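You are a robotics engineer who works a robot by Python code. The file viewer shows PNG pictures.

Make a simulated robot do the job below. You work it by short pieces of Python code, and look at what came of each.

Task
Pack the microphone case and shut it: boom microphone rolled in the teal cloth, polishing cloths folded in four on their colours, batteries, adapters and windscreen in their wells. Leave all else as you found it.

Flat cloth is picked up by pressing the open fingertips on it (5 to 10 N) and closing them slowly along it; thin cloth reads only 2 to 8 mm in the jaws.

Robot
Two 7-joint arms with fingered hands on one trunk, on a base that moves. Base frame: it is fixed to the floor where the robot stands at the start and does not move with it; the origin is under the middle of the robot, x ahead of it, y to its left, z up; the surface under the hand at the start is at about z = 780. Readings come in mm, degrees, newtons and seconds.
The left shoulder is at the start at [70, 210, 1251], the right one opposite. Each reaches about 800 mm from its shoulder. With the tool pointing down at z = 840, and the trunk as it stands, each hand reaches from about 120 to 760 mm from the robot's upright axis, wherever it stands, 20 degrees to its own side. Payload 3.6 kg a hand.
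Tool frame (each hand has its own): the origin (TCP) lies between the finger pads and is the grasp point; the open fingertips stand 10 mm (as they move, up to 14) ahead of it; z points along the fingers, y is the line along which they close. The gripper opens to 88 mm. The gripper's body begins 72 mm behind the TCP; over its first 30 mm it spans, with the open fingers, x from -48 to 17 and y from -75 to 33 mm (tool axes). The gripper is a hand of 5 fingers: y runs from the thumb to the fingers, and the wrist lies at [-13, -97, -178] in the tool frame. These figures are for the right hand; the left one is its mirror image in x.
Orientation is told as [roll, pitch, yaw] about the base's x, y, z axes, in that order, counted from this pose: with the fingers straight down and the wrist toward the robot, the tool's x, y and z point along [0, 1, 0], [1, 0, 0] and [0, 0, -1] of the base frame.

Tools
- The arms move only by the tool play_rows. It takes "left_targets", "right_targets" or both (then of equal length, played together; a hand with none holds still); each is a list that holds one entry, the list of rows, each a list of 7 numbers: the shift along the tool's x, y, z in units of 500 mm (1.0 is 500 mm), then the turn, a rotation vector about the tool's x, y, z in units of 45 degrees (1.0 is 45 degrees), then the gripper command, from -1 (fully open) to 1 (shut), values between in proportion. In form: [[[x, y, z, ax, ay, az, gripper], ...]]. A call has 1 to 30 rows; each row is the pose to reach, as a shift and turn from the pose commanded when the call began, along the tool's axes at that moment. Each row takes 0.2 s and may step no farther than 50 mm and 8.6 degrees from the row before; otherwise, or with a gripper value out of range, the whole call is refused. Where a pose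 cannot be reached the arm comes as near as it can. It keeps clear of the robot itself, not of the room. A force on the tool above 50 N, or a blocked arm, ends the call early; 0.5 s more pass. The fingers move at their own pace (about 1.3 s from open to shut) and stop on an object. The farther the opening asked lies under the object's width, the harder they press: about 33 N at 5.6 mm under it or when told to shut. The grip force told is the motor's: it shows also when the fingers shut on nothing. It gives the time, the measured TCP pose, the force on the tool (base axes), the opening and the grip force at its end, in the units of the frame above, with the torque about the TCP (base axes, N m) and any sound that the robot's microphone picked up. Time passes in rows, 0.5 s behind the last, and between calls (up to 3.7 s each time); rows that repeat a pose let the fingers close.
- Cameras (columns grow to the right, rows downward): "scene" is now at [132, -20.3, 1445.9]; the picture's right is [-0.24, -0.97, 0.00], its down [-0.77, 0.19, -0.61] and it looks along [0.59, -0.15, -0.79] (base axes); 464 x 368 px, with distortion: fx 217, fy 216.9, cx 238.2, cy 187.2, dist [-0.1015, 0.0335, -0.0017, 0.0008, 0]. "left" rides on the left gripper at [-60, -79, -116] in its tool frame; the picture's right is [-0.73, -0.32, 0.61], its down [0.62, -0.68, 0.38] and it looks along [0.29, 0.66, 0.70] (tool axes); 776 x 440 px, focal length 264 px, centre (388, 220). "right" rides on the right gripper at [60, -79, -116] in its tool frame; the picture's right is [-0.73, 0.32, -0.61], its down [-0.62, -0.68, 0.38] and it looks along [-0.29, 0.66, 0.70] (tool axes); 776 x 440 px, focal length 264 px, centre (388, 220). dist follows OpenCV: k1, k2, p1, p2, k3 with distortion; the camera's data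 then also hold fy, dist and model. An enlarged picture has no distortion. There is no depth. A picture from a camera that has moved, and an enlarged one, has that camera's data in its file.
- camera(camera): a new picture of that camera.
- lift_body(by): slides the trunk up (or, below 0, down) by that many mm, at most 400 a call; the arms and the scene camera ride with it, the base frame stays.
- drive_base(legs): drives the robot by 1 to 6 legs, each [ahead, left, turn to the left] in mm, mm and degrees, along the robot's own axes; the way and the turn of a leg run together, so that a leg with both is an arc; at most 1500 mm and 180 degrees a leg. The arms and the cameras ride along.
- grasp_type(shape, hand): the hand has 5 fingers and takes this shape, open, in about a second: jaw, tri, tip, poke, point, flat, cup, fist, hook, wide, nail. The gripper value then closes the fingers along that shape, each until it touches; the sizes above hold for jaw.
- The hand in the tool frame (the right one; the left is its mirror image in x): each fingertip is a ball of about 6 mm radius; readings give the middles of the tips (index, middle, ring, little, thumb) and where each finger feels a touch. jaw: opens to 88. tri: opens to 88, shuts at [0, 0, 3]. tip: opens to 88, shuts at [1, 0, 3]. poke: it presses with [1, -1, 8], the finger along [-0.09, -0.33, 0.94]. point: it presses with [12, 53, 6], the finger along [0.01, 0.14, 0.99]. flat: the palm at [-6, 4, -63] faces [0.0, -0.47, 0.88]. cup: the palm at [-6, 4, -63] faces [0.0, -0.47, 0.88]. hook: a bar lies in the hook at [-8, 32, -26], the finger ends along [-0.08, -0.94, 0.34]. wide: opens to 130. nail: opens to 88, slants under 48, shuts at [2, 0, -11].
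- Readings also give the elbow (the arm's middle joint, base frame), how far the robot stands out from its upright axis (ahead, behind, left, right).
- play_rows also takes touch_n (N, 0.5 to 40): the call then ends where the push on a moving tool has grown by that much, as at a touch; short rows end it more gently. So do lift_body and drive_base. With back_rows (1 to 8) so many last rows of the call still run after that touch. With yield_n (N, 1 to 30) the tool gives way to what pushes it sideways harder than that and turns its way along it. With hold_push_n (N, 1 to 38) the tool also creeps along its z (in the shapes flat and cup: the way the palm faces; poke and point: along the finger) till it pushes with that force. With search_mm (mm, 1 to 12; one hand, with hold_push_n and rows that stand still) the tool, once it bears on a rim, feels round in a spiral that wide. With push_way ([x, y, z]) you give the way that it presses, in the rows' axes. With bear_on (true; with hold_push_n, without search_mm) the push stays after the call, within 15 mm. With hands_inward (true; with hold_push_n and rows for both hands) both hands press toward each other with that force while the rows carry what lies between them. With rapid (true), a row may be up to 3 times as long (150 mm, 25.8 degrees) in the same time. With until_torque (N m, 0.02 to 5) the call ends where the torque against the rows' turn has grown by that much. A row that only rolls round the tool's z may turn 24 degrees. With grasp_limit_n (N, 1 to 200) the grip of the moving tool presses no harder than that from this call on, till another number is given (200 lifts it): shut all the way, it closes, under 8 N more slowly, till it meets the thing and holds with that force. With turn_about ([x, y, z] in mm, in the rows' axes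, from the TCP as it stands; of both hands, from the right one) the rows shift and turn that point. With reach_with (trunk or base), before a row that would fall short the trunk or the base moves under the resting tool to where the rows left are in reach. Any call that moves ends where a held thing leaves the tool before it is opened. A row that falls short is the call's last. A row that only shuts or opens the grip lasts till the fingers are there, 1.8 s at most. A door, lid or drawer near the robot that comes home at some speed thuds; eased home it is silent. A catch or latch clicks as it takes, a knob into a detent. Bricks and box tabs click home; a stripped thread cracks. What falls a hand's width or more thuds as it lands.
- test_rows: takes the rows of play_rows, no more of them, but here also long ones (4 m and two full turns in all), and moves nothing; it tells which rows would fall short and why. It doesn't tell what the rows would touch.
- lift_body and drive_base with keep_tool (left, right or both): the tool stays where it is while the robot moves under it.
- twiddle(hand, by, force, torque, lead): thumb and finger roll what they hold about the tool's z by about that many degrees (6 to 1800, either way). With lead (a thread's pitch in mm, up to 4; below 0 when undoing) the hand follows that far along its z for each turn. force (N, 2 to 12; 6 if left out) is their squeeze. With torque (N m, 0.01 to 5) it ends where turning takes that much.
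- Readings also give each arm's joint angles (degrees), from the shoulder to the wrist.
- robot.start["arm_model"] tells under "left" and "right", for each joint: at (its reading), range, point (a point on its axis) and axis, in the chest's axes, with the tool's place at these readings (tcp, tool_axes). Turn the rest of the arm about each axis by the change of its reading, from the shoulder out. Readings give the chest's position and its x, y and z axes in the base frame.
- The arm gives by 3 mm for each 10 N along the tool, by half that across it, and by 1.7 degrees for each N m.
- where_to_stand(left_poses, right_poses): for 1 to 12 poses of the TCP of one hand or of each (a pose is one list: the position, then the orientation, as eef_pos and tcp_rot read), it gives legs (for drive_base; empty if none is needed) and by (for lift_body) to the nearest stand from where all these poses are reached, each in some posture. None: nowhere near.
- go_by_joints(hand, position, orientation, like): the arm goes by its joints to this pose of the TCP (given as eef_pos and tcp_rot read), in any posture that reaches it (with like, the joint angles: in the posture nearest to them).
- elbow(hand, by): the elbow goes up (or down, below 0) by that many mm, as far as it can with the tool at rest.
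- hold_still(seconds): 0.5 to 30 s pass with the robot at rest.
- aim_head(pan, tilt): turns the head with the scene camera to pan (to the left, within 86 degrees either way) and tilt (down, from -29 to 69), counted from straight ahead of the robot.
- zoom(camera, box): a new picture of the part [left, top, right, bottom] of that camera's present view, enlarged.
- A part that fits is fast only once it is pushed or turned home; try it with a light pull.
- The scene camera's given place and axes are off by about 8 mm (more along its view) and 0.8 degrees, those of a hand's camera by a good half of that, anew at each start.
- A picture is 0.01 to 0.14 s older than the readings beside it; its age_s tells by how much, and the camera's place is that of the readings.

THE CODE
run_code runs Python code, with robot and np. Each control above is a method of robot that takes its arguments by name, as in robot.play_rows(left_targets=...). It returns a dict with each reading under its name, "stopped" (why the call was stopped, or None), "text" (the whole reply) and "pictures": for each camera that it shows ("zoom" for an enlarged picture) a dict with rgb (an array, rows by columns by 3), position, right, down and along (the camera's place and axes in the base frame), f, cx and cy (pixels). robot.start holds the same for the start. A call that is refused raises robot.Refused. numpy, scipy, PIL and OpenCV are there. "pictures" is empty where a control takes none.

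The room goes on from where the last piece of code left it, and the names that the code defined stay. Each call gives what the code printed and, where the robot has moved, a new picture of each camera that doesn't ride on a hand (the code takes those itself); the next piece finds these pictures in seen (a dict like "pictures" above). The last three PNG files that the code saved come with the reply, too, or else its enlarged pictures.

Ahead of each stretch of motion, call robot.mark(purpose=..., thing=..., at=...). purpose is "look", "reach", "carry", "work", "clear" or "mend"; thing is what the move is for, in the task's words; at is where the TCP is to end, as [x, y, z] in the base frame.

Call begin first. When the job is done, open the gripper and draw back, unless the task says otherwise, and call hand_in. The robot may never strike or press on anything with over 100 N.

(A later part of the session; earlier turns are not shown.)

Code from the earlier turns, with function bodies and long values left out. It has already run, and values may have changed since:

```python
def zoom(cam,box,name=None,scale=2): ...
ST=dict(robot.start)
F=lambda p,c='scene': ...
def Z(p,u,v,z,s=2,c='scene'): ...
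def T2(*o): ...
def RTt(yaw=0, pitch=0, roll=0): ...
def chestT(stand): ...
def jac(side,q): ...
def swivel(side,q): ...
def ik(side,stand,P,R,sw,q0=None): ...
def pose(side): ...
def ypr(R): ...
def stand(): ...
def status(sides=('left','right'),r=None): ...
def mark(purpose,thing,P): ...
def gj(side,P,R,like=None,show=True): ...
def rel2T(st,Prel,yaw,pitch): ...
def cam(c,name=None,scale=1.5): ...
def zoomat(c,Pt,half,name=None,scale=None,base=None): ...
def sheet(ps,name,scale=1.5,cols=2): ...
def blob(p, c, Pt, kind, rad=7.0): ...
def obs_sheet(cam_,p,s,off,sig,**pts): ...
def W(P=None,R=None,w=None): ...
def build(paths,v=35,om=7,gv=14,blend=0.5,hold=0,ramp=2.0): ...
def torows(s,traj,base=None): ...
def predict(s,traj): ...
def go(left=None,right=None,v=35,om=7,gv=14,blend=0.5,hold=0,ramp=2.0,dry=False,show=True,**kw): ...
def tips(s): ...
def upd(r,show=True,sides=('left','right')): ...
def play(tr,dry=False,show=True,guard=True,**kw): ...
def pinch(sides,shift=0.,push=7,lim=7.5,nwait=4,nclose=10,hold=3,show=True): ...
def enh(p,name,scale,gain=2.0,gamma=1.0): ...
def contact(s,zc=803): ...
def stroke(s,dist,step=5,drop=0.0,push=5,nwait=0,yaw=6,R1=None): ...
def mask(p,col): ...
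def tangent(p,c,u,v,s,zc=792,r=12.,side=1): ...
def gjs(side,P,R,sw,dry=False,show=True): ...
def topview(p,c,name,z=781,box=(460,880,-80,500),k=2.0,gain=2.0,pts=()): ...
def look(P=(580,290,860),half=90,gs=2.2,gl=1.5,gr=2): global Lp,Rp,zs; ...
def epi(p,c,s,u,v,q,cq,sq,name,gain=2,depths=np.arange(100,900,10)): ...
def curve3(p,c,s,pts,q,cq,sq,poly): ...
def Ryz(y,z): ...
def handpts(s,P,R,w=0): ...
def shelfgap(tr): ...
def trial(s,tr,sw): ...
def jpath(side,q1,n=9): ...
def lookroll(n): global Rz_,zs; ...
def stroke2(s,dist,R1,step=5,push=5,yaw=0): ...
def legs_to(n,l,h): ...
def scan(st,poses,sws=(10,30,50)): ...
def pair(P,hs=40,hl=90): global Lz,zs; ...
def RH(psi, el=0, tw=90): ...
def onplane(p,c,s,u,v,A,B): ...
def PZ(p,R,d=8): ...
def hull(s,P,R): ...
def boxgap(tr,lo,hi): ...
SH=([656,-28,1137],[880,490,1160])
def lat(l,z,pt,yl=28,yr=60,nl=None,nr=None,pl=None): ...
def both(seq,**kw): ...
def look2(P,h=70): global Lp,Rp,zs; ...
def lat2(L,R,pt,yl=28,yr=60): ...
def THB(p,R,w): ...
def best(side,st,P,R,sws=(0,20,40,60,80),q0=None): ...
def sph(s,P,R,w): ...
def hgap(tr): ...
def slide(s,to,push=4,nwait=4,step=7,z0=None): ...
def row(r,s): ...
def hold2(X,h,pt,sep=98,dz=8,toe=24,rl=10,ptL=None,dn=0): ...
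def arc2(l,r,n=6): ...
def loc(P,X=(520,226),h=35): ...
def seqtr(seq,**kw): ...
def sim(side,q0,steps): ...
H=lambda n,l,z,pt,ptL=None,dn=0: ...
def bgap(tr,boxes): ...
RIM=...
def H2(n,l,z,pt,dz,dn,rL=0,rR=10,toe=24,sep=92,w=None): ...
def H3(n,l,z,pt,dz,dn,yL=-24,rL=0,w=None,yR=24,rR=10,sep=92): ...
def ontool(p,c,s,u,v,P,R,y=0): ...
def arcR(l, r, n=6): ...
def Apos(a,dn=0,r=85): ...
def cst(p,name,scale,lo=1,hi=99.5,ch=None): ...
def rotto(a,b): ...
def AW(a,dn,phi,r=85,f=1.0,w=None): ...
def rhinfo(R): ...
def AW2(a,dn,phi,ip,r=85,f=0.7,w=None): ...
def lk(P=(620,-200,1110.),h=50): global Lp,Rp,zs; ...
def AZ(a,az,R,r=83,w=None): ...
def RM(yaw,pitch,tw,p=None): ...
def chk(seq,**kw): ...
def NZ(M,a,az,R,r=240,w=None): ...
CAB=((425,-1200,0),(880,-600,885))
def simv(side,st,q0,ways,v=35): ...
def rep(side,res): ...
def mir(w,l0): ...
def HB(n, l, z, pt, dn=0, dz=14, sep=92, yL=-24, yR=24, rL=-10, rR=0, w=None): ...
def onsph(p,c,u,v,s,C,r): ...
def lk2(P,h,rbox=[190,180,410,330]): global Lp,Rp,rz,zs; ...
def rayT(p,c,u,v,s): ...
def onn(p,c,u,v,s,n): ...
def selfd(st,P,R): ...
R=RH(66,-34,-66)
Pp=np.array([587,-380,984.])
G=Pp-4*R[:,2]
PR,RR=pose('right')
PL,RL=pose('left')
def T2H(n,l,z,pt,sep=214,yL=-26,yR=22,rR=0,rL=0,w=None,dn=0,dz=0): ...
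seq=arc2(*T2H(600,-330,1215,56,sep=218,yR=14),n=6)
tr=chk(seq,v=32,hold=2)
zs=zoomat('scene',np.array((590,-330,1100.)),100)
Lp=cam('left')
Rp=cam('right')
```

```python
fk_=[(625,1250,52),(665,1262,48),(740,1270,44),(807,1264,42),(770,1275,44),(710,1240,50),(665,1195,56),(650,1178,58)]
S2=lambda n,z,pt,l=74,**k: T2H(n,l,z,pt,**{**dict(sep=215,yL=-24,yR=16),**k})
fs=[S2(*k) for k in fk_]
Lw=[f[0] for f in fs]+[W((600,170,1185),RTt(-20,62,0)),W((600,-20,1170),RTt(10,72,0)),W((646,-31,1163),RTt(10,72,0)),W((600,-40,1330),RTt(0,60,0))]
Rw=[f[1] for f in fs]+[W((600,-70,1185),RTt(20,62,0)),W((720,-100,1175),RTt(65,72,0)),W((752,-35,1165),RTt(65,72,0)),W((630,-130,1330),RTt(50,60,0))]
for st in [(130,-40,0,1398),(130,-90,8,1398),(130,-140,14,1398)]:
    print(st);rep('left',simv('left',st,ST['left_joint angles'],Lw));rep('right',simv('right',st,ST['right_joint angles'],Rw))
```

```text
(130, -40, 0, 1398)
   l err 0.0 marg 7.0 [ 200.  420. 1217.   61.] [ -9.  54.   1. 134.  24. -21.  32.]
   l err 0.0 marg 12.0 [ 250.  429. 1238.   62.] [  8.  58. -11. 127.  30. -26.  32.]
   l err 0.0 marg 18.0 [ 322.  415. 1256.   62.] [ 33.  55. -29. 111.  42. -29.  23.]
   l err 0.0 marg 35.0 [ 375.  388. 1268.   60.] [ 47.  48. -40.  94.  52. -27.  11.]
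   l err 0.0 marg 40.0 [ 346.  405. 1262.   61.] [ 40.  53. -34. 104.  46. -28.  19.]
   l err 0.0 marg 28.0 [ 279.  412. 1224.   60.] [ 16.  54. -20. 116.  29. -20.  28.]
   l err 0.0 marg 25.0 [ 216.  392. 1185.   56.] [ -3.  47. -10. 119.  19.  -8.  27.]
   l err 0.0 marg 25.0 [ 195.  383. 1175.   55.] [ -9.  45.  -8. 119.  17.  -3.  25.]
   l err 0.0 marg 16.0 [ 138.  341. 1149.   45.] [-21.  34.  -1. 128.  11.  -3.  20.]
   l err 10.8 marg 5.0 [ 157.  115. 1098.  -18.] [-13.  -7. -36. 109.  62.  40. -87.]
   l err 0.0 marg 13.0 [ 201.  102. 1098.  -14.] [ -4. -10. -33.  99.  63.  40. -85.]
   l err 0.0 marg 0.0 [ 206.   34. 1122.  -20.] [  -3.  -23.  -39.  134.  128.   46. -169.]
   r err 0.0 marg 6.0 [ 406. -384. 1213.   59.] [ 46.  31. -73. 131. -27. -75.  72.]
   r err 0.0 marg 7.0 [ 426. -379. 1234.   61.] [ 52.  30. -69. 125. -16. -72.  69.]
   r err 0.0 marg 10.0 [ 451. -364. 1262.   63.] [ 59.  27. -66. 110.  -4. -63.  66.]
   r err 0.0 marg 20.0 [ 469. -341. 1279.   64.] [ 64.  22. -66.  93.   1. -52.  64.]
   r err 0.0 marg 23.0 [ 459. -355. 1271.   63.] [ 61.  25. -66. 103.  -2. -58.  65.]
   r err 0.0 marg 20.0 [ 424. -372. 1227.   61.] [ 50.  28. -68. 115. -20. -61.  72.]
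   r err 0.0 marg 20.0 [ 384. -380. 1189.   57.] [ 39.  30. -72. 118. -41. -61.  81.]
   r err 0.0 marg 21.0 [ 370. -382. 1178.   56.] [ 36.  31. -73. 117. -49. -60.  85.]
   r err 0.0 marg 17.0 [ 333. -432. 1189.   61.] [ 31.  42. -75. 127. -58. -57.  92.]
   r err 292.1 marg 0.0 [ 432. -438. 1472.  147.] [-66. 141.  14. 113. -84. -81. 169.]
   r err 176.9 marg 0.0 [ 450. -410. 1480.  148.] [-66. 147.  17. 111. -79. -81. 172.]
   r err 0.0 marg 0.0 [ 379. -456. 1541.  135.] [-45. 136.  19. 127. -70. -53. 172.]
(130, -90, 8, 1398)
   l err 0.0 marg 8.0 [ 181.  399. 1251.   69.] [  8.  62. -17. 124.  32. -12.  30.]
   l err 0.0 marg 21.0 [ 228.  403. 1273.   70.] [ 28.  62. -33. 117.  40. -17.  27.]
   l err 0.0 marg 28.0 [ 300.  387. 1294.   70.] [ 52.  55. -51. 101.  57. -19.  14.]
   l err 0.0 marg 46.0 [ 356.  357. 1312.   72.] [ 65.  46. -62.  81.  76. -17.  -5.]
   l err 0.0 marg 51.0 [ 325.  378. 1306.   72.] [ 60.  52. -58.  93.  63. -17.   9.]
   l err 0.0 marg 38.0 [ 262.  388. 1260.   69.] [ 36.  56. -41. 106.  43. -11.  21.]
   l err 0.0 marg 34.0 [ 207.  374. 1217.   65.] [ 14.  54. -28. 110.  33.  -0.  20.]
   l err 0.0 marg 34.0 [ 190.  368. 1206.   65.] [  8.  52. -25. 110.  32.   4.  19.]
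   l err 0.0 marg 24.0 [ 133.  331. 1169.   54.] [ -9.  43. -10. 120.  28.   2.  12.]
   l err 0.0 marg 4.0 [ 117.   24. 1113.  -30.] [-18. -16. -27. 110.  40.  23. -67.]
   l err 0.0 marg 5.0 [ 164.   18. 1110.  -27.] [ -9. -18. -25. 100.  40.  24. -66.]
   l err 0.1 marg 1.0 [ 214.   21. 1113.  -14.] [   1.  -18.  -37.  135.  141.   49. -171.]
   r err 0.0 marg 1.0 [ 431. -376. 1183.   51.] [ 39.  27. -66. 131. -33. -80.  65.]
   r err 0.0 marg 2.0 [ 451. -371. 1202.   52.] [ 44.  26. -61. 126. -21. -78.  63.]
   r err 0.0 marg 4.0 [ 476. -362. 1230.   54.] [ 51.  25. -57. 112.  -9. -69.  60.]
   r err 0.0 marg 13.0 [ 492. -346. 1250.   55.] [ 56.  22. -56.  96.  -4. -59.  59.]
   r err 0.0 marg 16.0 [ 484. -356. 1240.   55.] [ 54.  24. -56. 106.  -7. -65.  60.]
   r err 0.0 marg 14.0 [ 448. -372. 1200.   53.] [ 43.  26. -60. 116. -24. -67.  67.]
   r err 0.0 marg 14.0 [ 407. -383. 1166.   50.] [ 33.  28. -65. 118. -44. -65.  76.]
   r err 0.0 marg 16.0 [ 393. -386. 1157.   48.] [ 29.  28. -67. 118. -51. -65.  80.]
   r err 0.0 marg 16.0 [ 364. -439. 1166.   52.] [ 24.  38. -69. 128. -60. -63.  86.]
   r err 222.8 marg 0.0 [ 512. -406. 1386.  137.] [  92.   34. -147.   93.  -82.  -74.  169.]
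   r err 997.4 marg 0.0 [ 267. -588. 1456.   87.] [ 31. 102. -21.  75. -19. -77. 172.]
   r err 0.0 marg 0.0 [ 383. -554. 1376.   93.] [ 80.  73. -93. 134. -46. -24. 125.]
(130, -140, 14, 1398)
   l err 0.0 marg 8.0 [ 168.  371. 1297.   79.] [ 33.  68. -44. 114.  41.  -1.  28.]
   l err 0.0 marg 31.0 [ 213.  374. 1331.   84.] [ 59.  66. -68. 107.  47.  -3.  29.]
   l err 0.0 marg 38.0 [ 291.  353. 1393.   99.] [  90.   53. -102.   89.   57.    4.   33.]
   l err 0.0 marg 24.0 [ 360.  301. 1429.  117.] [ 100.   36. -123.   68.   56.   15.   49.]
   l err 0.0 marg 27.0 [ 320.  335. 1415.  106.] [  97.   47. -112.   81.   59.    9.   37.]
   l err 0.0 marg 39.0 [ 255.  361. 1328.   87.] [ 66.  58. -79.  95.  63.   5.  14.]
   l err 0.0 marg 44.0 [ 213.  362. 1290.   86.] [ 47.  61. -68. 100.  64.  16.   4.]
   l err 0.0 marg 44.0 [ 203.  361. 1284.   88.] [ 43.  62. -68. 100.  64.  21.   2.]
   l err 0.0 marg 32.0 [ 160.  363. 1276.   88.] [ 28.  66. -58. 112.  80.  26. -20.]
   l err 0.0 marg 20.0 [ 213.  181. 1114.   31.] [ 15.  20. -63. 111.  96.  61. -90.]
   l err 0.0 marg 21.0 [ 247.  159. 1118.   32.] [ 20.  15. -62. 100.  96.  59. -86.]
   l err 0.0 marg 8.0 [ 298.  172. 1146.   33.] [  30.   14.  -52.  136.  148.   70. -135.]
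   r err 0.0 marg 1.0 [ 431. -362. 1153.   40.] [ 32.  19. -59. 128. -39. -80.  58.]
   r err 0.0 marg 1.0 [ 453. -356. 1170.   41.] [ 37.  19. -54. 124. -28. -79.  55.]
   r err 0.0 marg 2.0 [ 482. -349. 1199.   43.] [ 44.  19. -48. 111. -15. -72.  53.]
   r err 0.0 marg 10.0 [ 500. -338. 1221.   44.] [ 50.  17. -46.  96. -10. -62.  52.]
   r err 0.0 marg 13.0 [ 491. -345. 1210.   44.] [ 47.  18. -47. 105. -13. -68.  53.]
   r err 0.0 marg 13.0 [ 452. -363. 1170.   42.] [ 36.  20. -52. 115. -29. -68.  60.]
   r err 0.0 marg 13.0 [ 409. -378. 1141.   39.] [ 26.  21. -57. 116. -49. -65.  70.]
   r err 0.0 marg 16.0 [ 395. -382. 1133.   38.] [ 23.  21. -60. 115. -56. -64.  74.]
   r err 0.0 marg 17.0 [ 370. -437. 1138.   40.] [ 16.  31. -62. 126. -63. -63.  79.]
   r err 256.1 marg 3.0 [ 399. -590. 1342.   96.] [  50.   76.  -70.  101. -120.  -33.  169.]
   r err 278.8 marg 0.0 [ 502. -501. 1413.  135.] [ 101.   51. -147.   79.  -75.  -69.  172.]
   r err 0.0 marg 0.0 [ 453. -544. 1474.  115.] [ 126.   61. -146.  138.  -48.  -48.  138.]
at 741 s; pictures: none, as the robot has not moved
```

```python
S2=lambda n,z,pt,l=74,**k: T2H(n,l,z,pt,**{**dict(sep=215,yL=-17,yR=22),**k})
fs=[S2(*k) for k in fk_]
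for st in [(125,-60,3,1398),(120,-80,5,1398)]:
    print(st);rep('left',simv('left',st,ST['left_joint angles'],[f[0] for f in fs]));rep('right',simv('right',st,ST['right_joint angles'],[f[1] for f in fs]))
print(bgap(seqtr(fs),[SH]))
```

```text
(125, -60, 3, 1398)
   l err 0.0 marg 7.0 [ 189.  379. 1187.   52.] [ -3.  47.  -3. 133.  19. -28.  30.]
   l err 0.0 marg 12.0 [ 241.  387. 1205.   53.] [ 12.  50. -12. 126.  25. -34.  30.]
   l err 0.0 marg 19.0 [ 313.  373. 1225.   52.] [ 32.  46. -25. 110.  34. -37.  23.]
   l err 0.0 marg 36.0 [ 365.  348. 1242.   51.] [ 45.  40. -33.  92.  40. -34.  14.]
   l err 0.0 marg 41.0 [ 338.  363. 1233.   51.] [ 39.  43. -28. 103.  36. -35.  20.]
   l err 0.0 marg 29.0 [ 267.  369. 1194.   51.] [ 18.  45. -18. 115.  24. -27.  26.]
   l err 0.0 marg 26.0 [ 202.  349. 1160.   47.] [ -0.  40. -10. 118.  14. -14.  26.]
   l err 0.0 marg 26.0 [ 180.  339. 1152.   46.] [ -5.  38.  -8. 118.  12.  -8.  24.]
   r err 0.0 marg 11.0 [ 417. -406. 1224.   62.] [ 47.  35. -72. 131. -25. -69.  73.]
   r err 0.0 marg 13.0 [ 436. -401. 1246.   64.] [ 53.  34. -69. 125. -13. -66.  71.]
   r err 0.0 marg 16.0 [ 460. -386. 1275.   67.] [ 61.  31. -68. 110.  -1. -57.  67.]
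   r err 0.0 marg 25.0 [ 478. -363. 1291.   68.] [ 66.  26. -68.  92.   5. -46.  64.]
   r err 0.0 marg 29.0 [ 468. -378. 1283.   67.] [ 63.  29. -68. 103.   2. -52.  66.]
   r err 0.0 marg 25.0 [ 434. -394. 1237.   63.] [ 52.  32. -68. 115. -18. -56.  73.]
   r err 0.0 marg 25.0 [ 393. -401. 1194.   59.] [ 39.  33. -70. 118. -40. -55.  82.]
   r err 0.0 marg 26.0 [ 378. -402. 1182.   58.] [ 35.  33. -71. 117. -48. -55.  86.]
(120, -80, 5, 1398)
   l err 0.0 marg 8.0 [ 181.  372. 1200.   55.] [  0.  50.  -6. 129.  23. -25.  30.]
   l err 0.0 marg 16.0 [ 231.  379. 1218.   56.] [ 16.  52. -16. 122.  28. -31.  29.]
   l err 0.0 marg 23.0 [ 303.  363. 1238.   55.] [ 37.  47. -30. 106.  38. -33.  21.]
   l err 0.0 marg 40.0 [ 357.  337. 1257.   54.] [ 50.  40. -38.  87.  46. -30.  11.]
   l err 0.0 marg 46.0 [ 328.  353. 1247.   54.] [ 43.  44. -33.  98.  41. -32.  17.]
   l err 0.0 marg 33.0 [ 260.  361. 1207.   54.] [ 22.  47. -23. 111.  28. -24.  25.]
   l err 0.0 marg 29.0 [ 197.  342. 1171.   51.] [  4.  43. -13. 115.  19. -11.  25.]
   l err 0.0 marg 29.0 [ 177.  333. 1161.   50.] [ -1.  41. -11. 115.  16.  -6.  23.]
   r err 0.0 marg 10.0 [ 427. -406. 1220.   61.] [ 47.  33. -72. 130. -25. -71.  73.]
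   r err 0.0 marg 11.0 [ 445. -402. 1243.   63.] [ 53.  32. -69. 124. -14. -68.  70.]
   r err 0.0 marg 14.0 [ 468. -388. 1271.   65.] [ 61.  29. -67. 108.  -2. -58.  67.]
   r err 0.0 marg 24.0 [ 483. -365. 1288.   66.] [ 65.  25. -67.  91.   4. -48.  63.]
   r err 0.0 marg 27.0 [ 475. -380. 1280.   66.] [ 63.  28. -67. 102.   0. -54.  66.]
   r err 0.0 marg 24.0 [ 442. -396. 1234.   63.] [ 51.  31. -68. 113. -18. -57.  73.]
   r err 0.0 marg 24.0 [ 403. -403. 1193.   58.] [ 40.  31. -70. 116. -40. -57.  82.]
   r err 0.0 marg 24.0 [ 389. -405. 1181.   57.] [ 36.  32. -71. 116. -48. -57.  86.]
{'left': (8.6, 24.0, 0.0, 4.0), 'right': (10.0, 24.0, 0.0, 4.0)}
at 741 s; pictures: none, as the robot has not moved
```

```python
lg=legs_to(125,-60,3);print(lg)
mark('carry','blue polishing cloth',(600,80,1215));upd(robot.drive_base(legs=[lg]));print(ST['stopped'],stand())
sc=cam('scene');zs=zoomat('scene',np.array((720,60,1158.)),120);enh(zs,'s.png',2,1.6)
```

```text
[11.465306588881914, 279.3141872056799, 8.0]
 t=743.7 L P [ 589.3  127.9 1215.1] ypr [-17.3  55.9  -0.5] w 0.0 gf 10.1 F [ 0.5 -1.1 -0.6] elb [ 150.  316. 1136.] sw 38 q [-11, 33, -8, 137, 6, -24, 25]
 t=743.7 R P [ 620.6  -90.8 1217.2] ypr [21.9 56.2  0. ] w 0.0 gf 10.1 F [-0.3  1.1 -0.1] elb [ 369. -466. 1225.] sw 68 q [40, 47, -72, 132, -39, -59, 85]
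None (np.float64(123.22949594303954), np.float64(-60.27280754722151), 3.0, 1394.6)
at 745 s; pictures: scene, s.png
```

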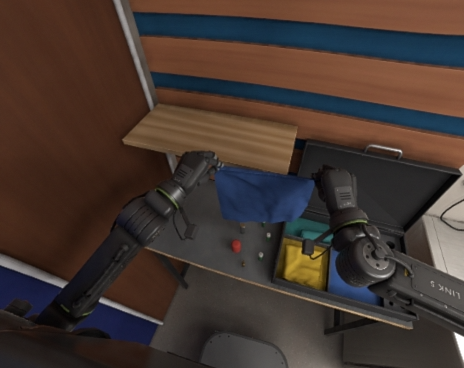

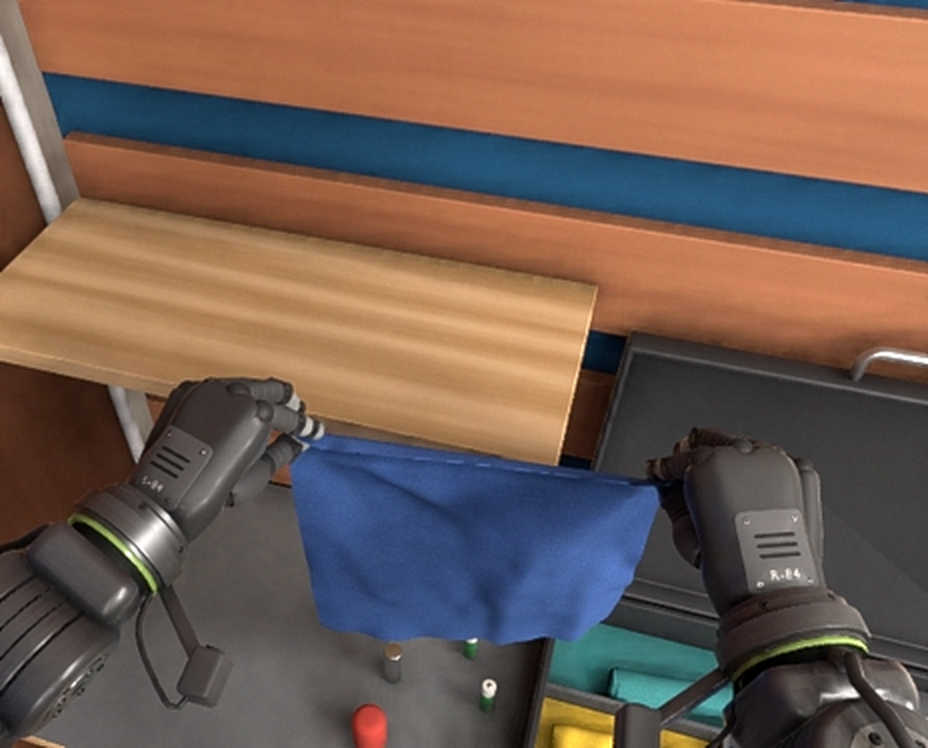

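```python
print([Z(zs,u,v,1158).round() for u,v in [(597,287),(557,463),(0,347),(170,383),(78,197)]])
fs=[S2(*k) for k in [(622,1248,54),(665,1262,48),(735,1270,44),(785,1266,42)]]
tr=chk(fs,v=22,hold=2);print(bgap(tr,[SH]))
mark('work','blue polishing cloth',fs[-1][1][0]);play(tr);status()
zs=zoomat('scene',np.array((720,75,1190.)),100);enh(zs,'s.png',2,1.6)
Lp=cam('left');enh(Lp,'l.png',1.5,1.6);Rp=cam('right');enh(Rp,'r.png',1.5,1.6)
```

```text
[array([ 873.,  -27., 1158.]), array([ 660.,  -28., 1158.]), array([ 655.,  425., 1158.]), array([ 656.,  272., 1158.]), array([ 875.,  484., 1158.])]
n 15 hgap (146, 11, (15, 15))
  left err 0.0 elb [ 350.  355. 1234.   51.] q [ 42.  42. -31.  99.  38. -37.  18.] qmin [-11.  34. -31.  99.   7. -38.  18.] qmax [ 42.  49.  -3. 137.  38. -25.  30.]
  right err 0.0 elb [ 471. -374. 1287.   68.] q [ 65.  28. -68.  99.   5. -50.  64.] qmin [ 40.  28. -72.  99. -37. -68.  64.] qmax [ 65.  46. -67. 133.   5. -50.  84.]
{'left': (74.9, 0.0, 0.0, 4.0), 'right': (76.4, 1.0, 0.0, 4.0)}
  extra {'left_mean force': [-0.55, -0.96, 0.05], 'right_mean force': [0.74, 0.83, -0.96]}
 t=748.0 L P [ 781.7  182.3 1269.1] ypr [-17.   42.4   0.1] w 0.0 gf 10.4 F [ 0.3 -0.3  0. ] elb [ 349.  354. 1231.] sw 50 q [41, 42, -29, 99, 38, -37, 17]
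 t=748.0 R P [ 782.8  -35.1 1269.6] ypr [21.7 42.2  0.3] w 0.0 gf 9.9 F [-0.3  0.1 -0.6] elb [ 471. -373. 1282.] sw 67 q [65, 28, -68, 99, 5, -51, 64]
 t=748.0 L P [ 781.7  182.3 1269.1] ypr [-17.   42.4   0.1] w 0.0 gf 10.4 F [ 0.3 -0.3  0. ] elb [ 349.  354. 1231.] sw 50 q [41, 42, -29, 99, 38, -37, 17]
 t=748.0 R P [ 782.8  -35.1 1269.6] ypr [21.7 42.2  0.3] w 0.0 gf 9.9 F [-0.3  0.1 -0.6] elb [ 471. -373. 1282.] sw 67 q [65, 28, -68, 99, 5, -51, 64]
at 749 s; pictures: scene, s.png, l.png, r.png
```

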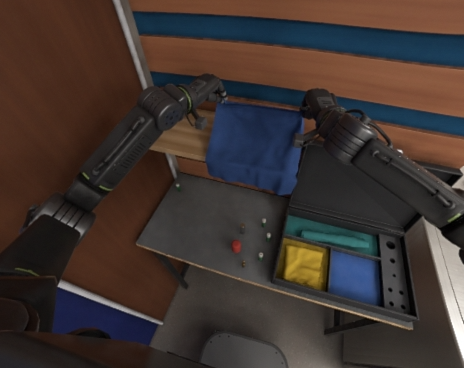

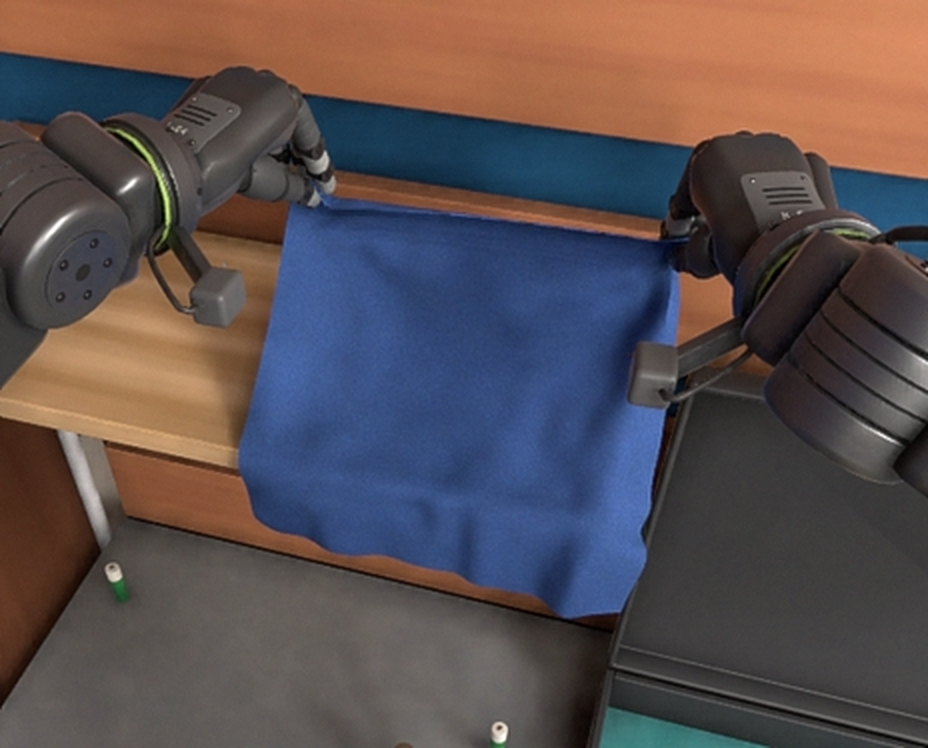

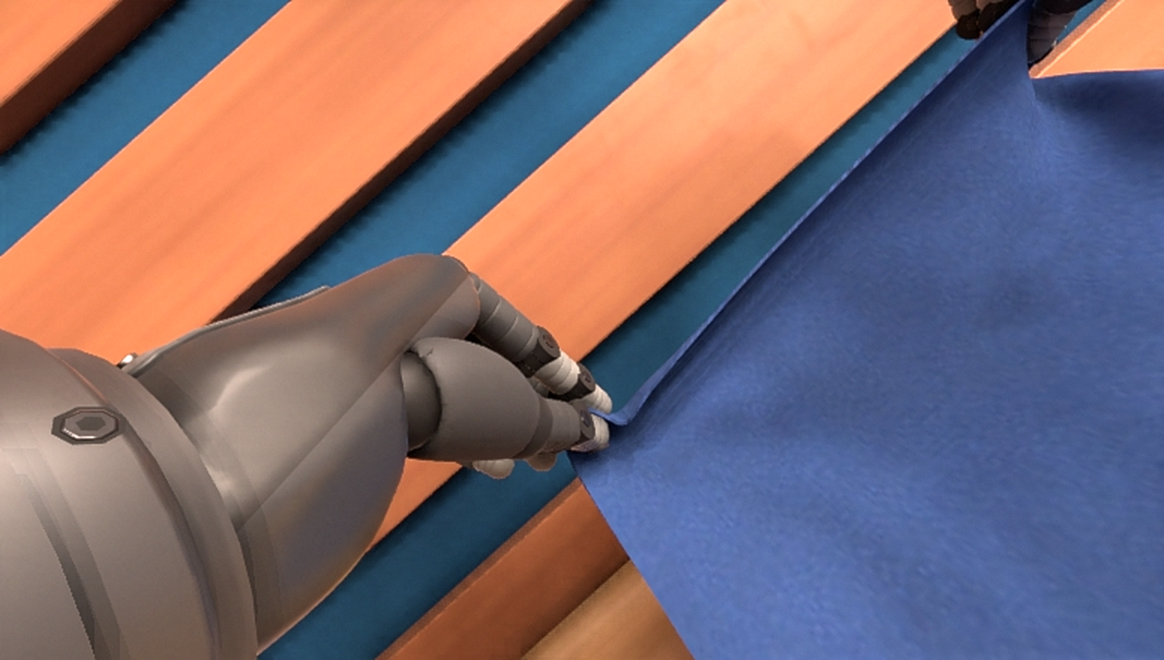

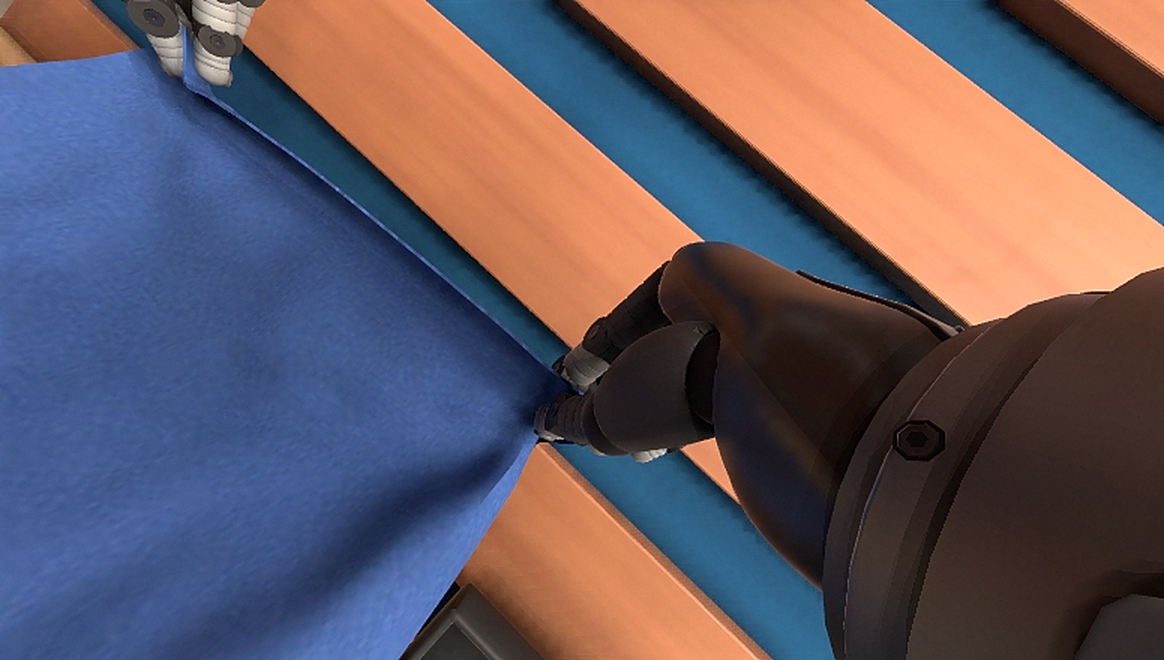

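```python
print([Z(zs,u,v,1160).round() for u,v in [(240,465),(645,512),(450,500)]])
fs=[S2(816,1266,42)]
tr=seqtr(fs,v=10,hold=2)
mark('work','blue polishing cloth',fs[-1][1][0]);play(tr)
zs=zoomat('scene',np.array((700,75,1170.)),85);enh(zs,'s.png',2,1.6)
```

```text
[array([ 643.,  192., 1160.]), array([ 676.,  -50., 1160.]), array([ 652.,   61., 1160.])]
  extra {'left_mean force': [-0.22, -0.46, -0.12], 'right_mean force': [0.61, 0.56, -0.23]}
 t=751.7 L P [ 814.7  180.1 1268.4] ypr [-17.   41.7   0.1] w 0.0 gf 9.5 F [-1.4 -0.8  0.6] elb [ 374.  343. 1241.] sw 49 q [47, 38, -32, 91, 41, -35, 13]
 t=751.7 R P [ 813.3  -32.7 1268.1] ypr [22.4 42.  -0.4] w 0.0 gf 9.7 F [ 0.1 -0.2 -0.1] elb [ 479. -361. 1290.] sw 67 q [67, 26, -68, 91, 6, -46, 62]
at 752 s; pictures: scene, s.png
```

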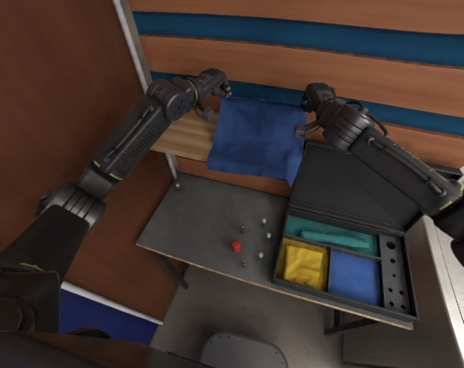

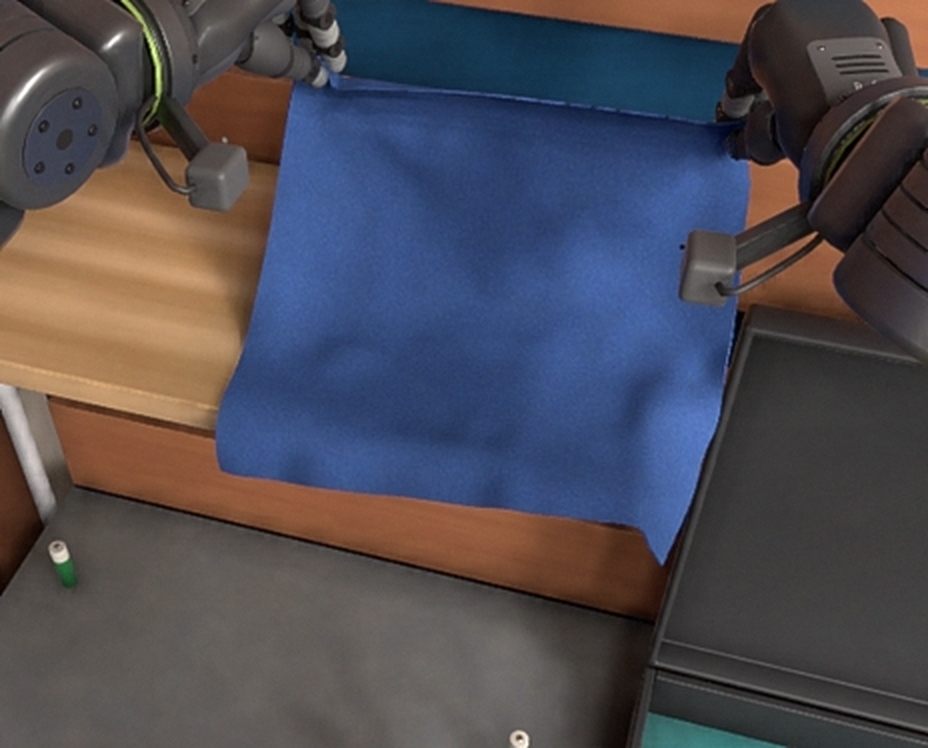

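```python
for z in (1155,1145,1135): print(z,[Z(zs,u,v,z).round() for u,v in [(220,470),(430,493),(630,527),(662,564),(700,470),(718,410)]])
print('left',[Z(zs,u,v,1160).round() for u,v in [(218,412),(230,380),(242,350)]])
z2=zoomat('scene',np.array((660,-20,1155.)),30);enh(z2,'s.png',2,1.8)
z3=zoomat('scene',np.array((660,190,1155.)),30);enh(z3,'s2.png',2,1.8)
```

```text
1155 [array([ 619.,  177., 1155.]), array([ 635.,   72., 1155.]), array([ 641.,  -26., 1155.]), array([ 623.,  -44., 1155.]), array([ 689.,  -53., 1155.]), array([ 734.,  -56., 1155.])]
1145 [array([ 627.,  182., 1145.]), array([ 643.,   74., 1145.]), array([ 650.,  -26., 1145.]), array([ 632.,  -44., 1145.]), array([ 699.,  -53., 1145.]), array([ 745.,  -56., 1145.])]
1135 [array([ 636.,  186., 1135.]), array([ 652.,   76., 1135.]), array([ 659.,  -26., 1135.]), array([ 640.,  -45., 1135.]), array([ 709.,  -54., 1135.]), array([ 756.,  -57., 1135.])]
left [array([ 653.,  191., 1160.]), array([ 677.,  195., 1160.]), array([ 701.,  197., 1160.])]
at 752 s; pictures: s.png, s2.png
```

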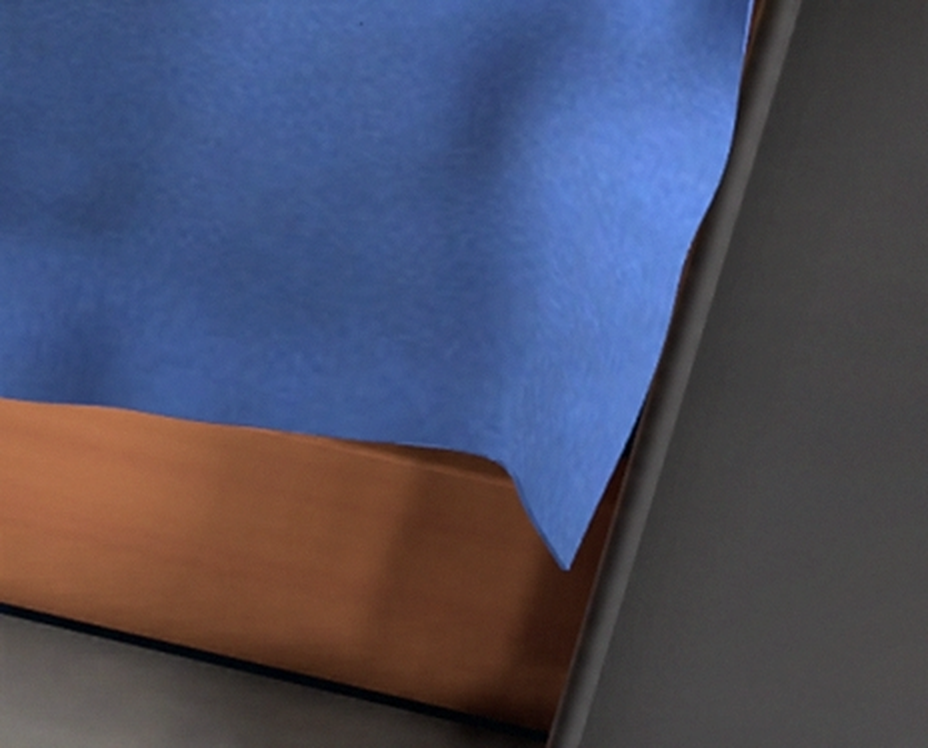

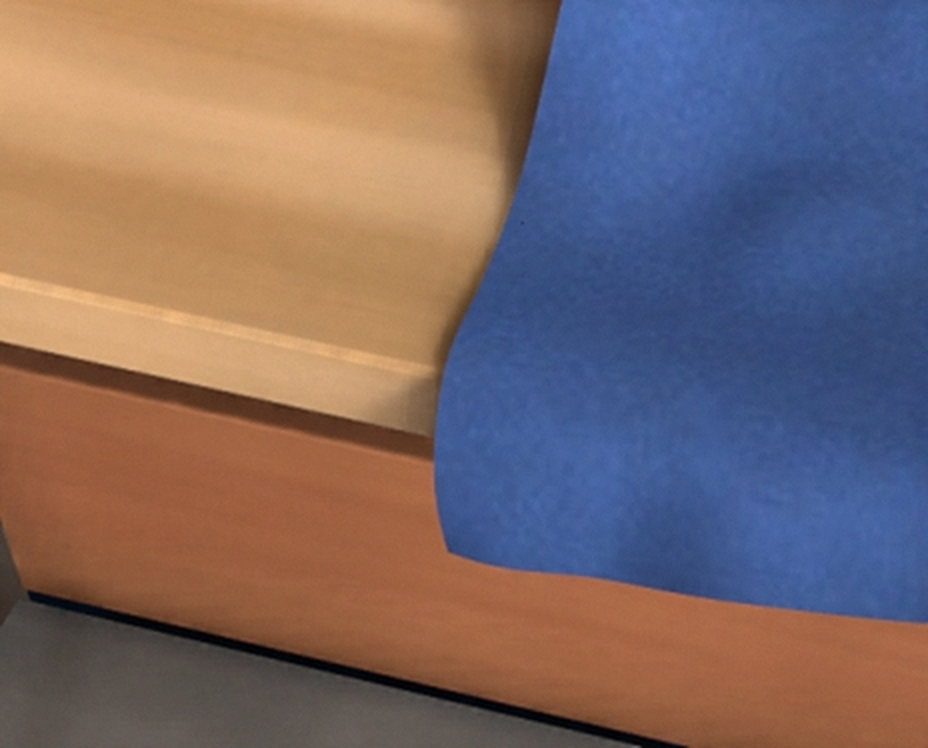

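```python
fs=[S2(824,1266,42,dn=13),S2(780,1276,44,l=72,dn=6),S2(718,1245,50,l=70,dn=0),S2(678,1205,56,l=68,dn=-6)]
tr=seqtr(fs[:1],v=10,hold=1);tr2=seqtr(fs,v=18,hold=2);print(bgap(tr2,[SH,((873,-600,780),(900,500,1600))]))
mark('work','blue polishing cloth',fs[-1][1][0]);play(tr)
play(seqtr(fs[1:],v=18,hold=2));status()
zs=zoomat('scene',np.array((700,75,1170.)),85);enh(zs,'s.png',2,1.6)
Lp=cam('left');enh(Lp,'l.png',1.5,1.8);Rp=cam('right');enh(Rp,'r.png',1.5,1.8)
```

```text
{'left': (31.6, 1.0, 1.0, 6.0), 'right': (34.3, 12.0, 0.0, 4.0)}
 t=752.7 L P [ 827.3  183.  1270.8] ypr [-17.   41.7   0.1] w 0.0 gf 9.2 F [ 0.2 -1.8  0. ] elb [ 380.  339. 1247.] sw 49 q [49, 37, -34, 87, 43, -34, 10]
 t=752.7 R P [ 816.2  -35.3 1269. ] ypr [21.7 42.   0.4] w 0.0 gf 9.6 F [-0.1  1.3  0.1] elb [ 480. -361. 1290.] sw 67 q [67, 26, -67, 91, 7, -45, 62]
  extra {'left_mean force': [-0.78, -0.67, 0.11], 'right_mean force': [0.65, 1.04, 0.07]}
 t=755.7 L P [ 672.6  176.5 1205.9] ypr [-17.   56.1  -0.2] w 0.0 gf 10.6 F [-0.5 -0.8  0.4] elb [ 215.  342. 1152.] sw 45 q [3, 39, -11, 119, 17, -16, 23]
 t=755.7 R P [ 677.3  -42.4 1207.8] ypr [22.  55.8  0.2] w 0.0 gf 10.4 F [ 0.4  0.9 -0.1] elb [ 398. -407. 1200.] sw 60 q [41, 34, -68, 118, -35, -53, 80]
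 t=755.7 L P [ 672.6  176.5 1205.9] ypr [-17.   56.1  -0.2] w 0.0 gf 10.6 F [-0.5 -0.8  0.4] elb [ 215.  342. 1152.] sw 45 q [3, 39, -11, 119, 17, -16, 23]
 t=755.7 R P [ 677.3  -42.4 1207.8] ypr [22.  55.8  0.2] w 0.0 gf 10.4 F [ 0.4  0.9 -0.1] elb [ 398. -407. 1200.] sw 60 q [41, 34, -68, 118, -35, -53, 80]
at 756 s; pictures: scene, s.png, l.png, r.png
```

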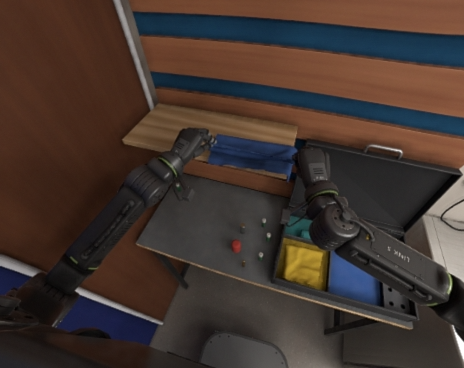

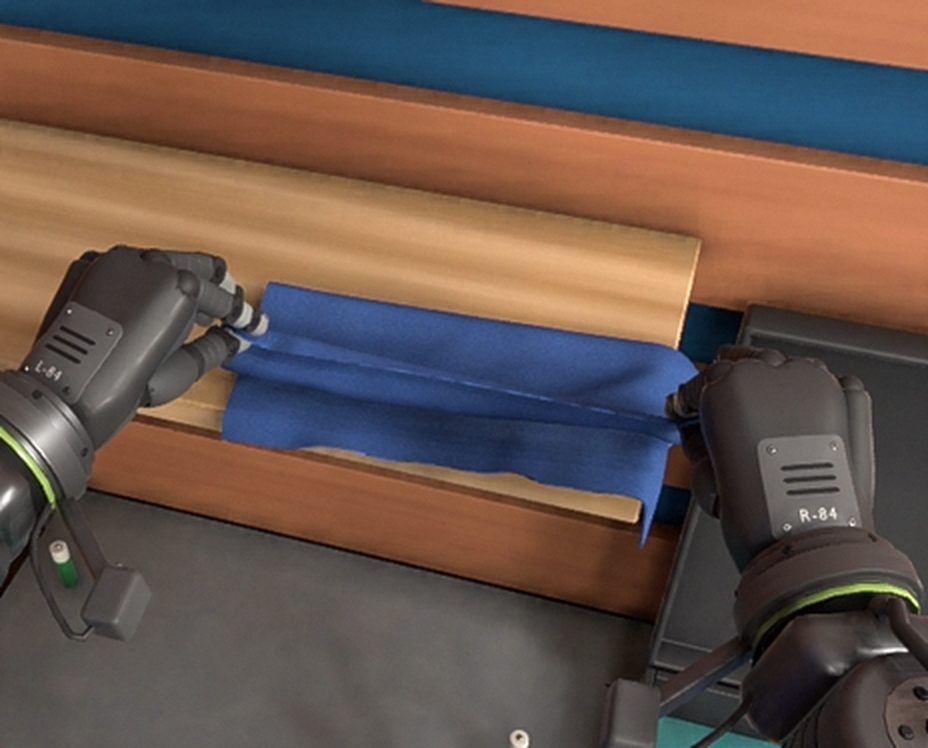

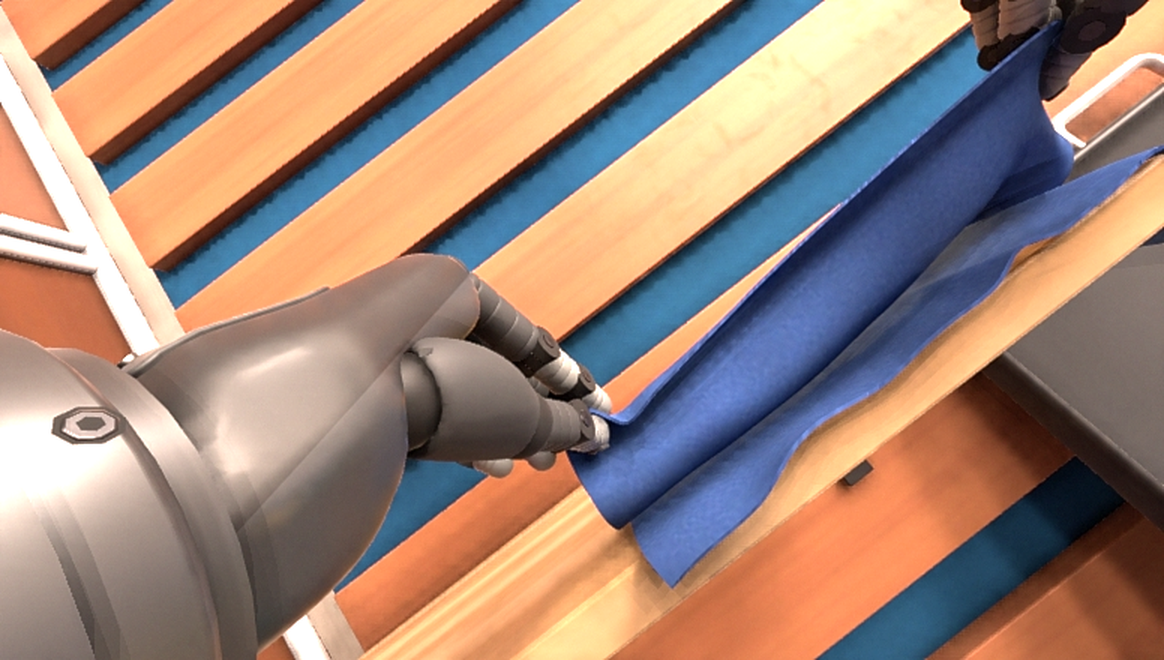

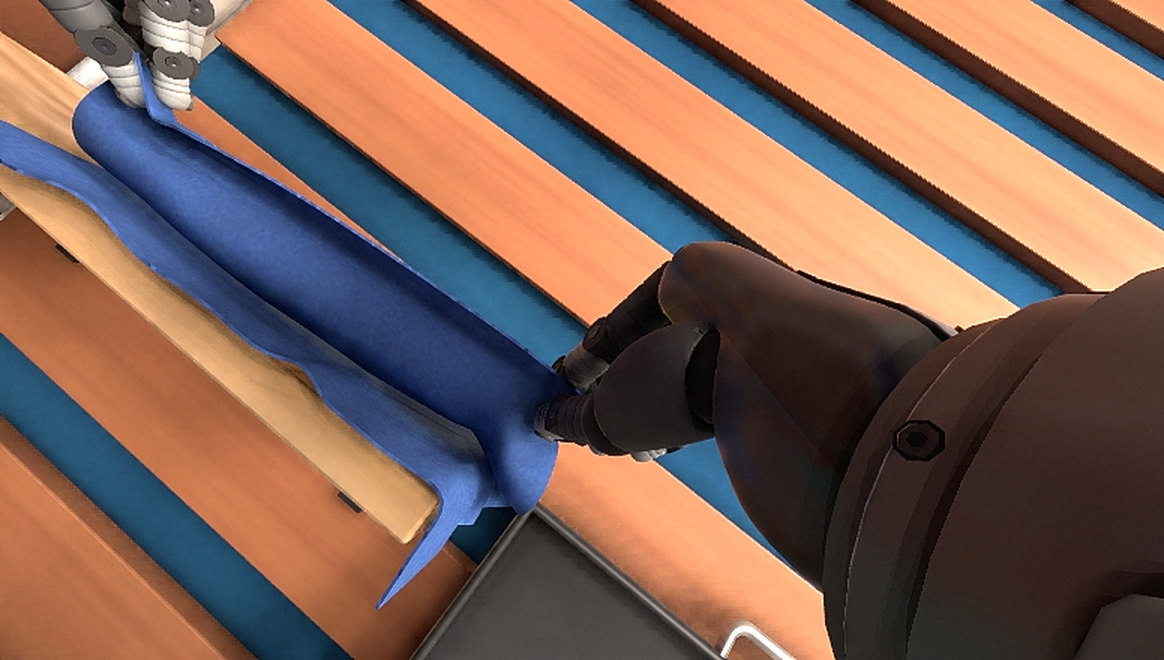

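```python
import inspect
status()
lk((680,70,1165),170)
```

```text
 t=755.7 L P [ 672.6  176.5 1205.9] ypr [-17.   56.1  -0.2] w 0.0 gf 10.6 F [-0.5 -0.8  0.4] elb [ 215.  342. 1152.] sw 45 q [3, 39, -11, 119, 17, -16, 23]
 t=755.7 R P [ 677.3  -42.4 1207.8] ypr [22.  55.8  0.2] w 0.0 gf 10.4 F [ 0.4  0.9 -0.1] elb [ 398. -407. 1200.] sw 60 q [41, 34, -68, 118, -35, -53, 80]
at 756 s; pictures: s.png, l.png, r.png
```

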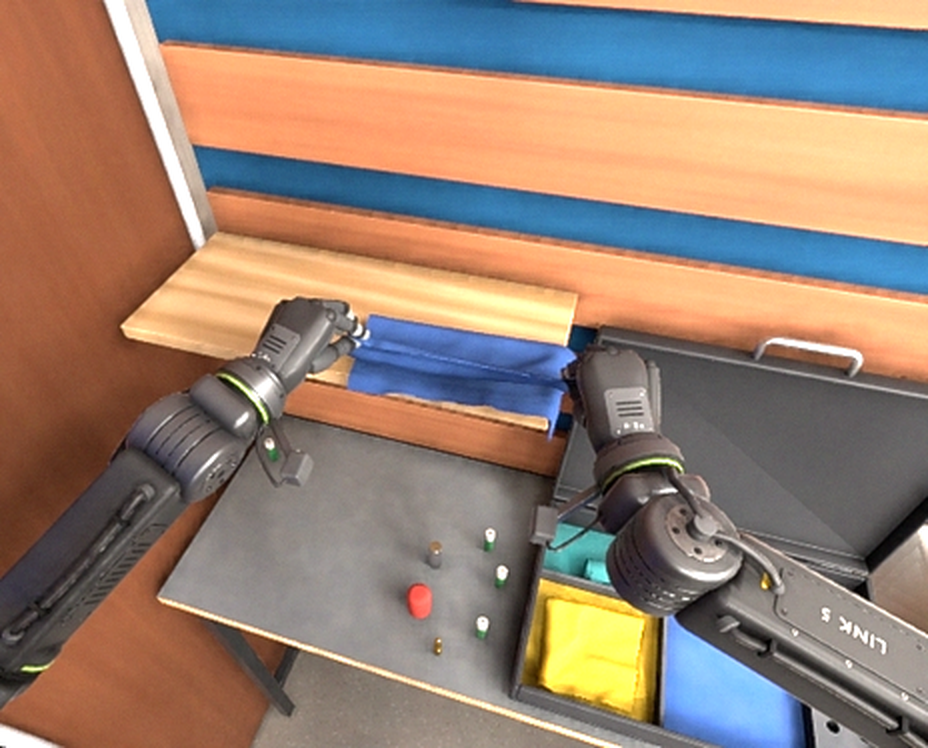

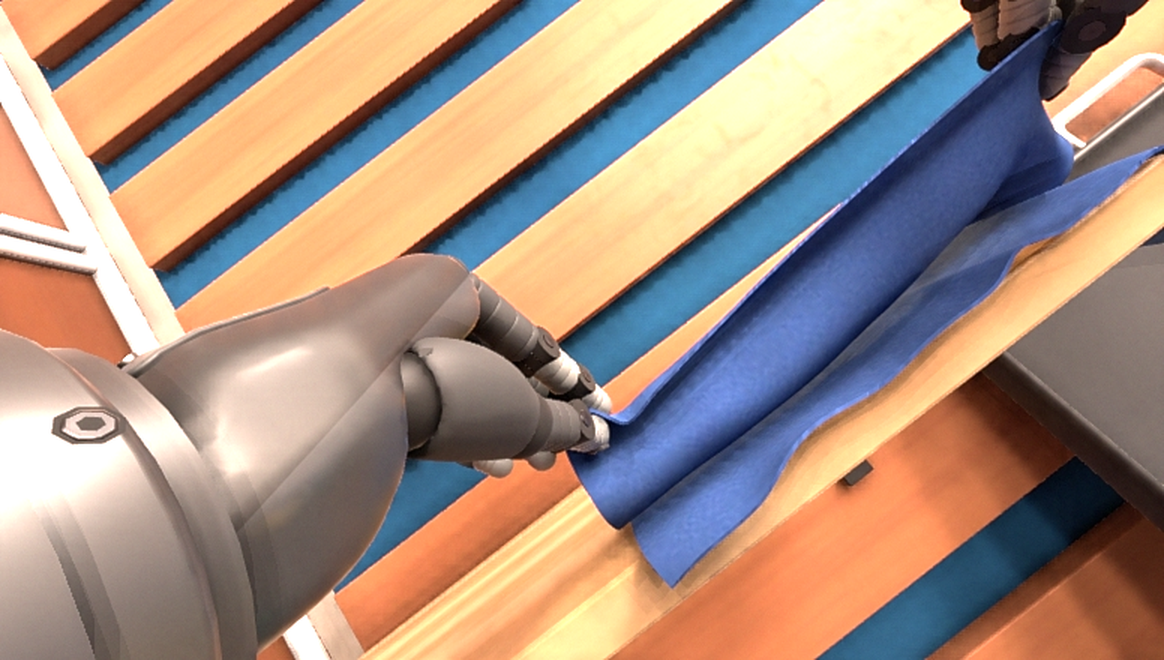

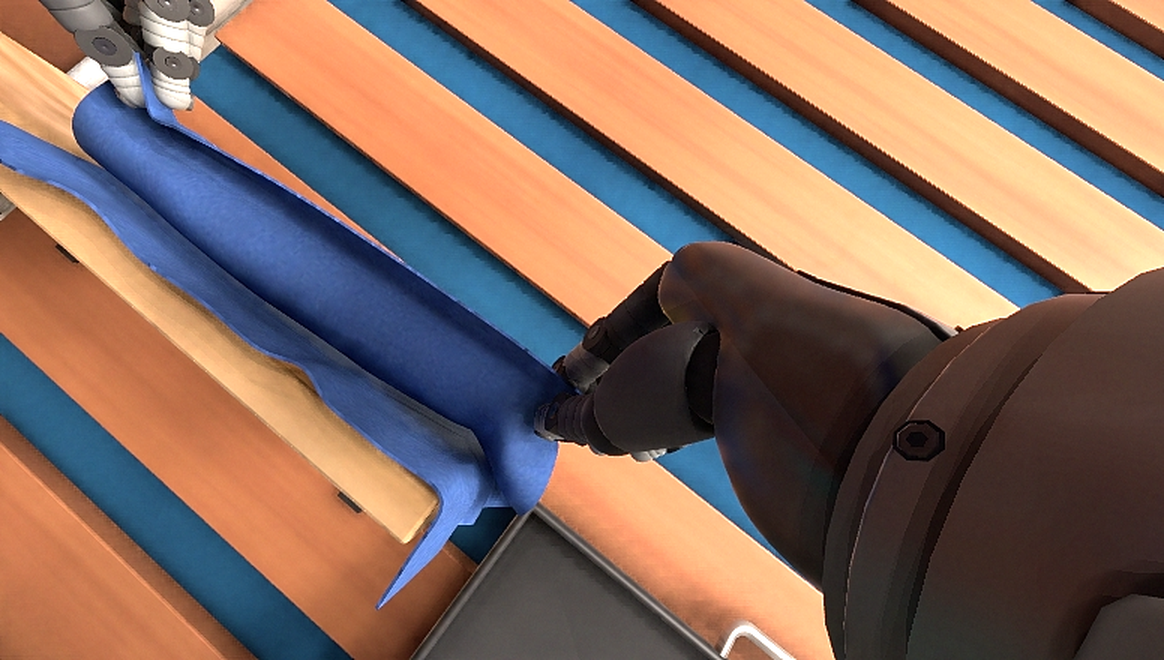

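```python
print('B',T2((zs,'scene',2,349,386),(Lp,'left',1.5,673,587)))
print('C',T2((zs,'scene',2,550,438),(Rp,'right',1.5,378,607)))
print('shelf corner',T2((zs,'scene',2,546,430),(Rp,'right',1.5,405,543)))
print('A tip',T2((Lp,'left',1.5,590,411),(Rp,'right',1.5,138,53)))
for uv in [(371,316),(470,332),(570,347),(349,386),(400,396),(480,405),(545,417)]: print(uv,Z(zs,*uv,1163).round())
z2=zoomat('scene',np.array((690,70,1170.)),70);enh(z2,'s.png',2,2.4)
lz=zoom('left',[330,200,560,420]);enh(lz,'l.png',1.5,2.0)
rz=zoom('right',[220,210,420,420]);enh(rz,'r.png',1.5,2.4)
```

```text
B (array([ 646.7,  185.7, 1151.5]), [0.8, 0.8])
C (array([ 666. ,  -33. , 1118.4]), [1.4, 1.4])
shelf corner (array([ 652.9,  -27.5, 1144.4]), [0.7, 0.7])
A tip (array([ 657.4,  175.2, 1207.4]), [2.7, 2.7])
(371, 316) [ 753.  201. 1163.]
(470, 332) [ 759.   81. 1163.]
(570, 347) [ 766.  -33. 1163.]
(349, 386) [ 637.  181. 1163.]
(400, 396) [ 639.  124. 1163.]
(480, 405) [ 650.   42. 1163.]
(545, 417) [ 653.  -24. 1163.]
at 756 s; pictures: s.png, l.png, r.png
```

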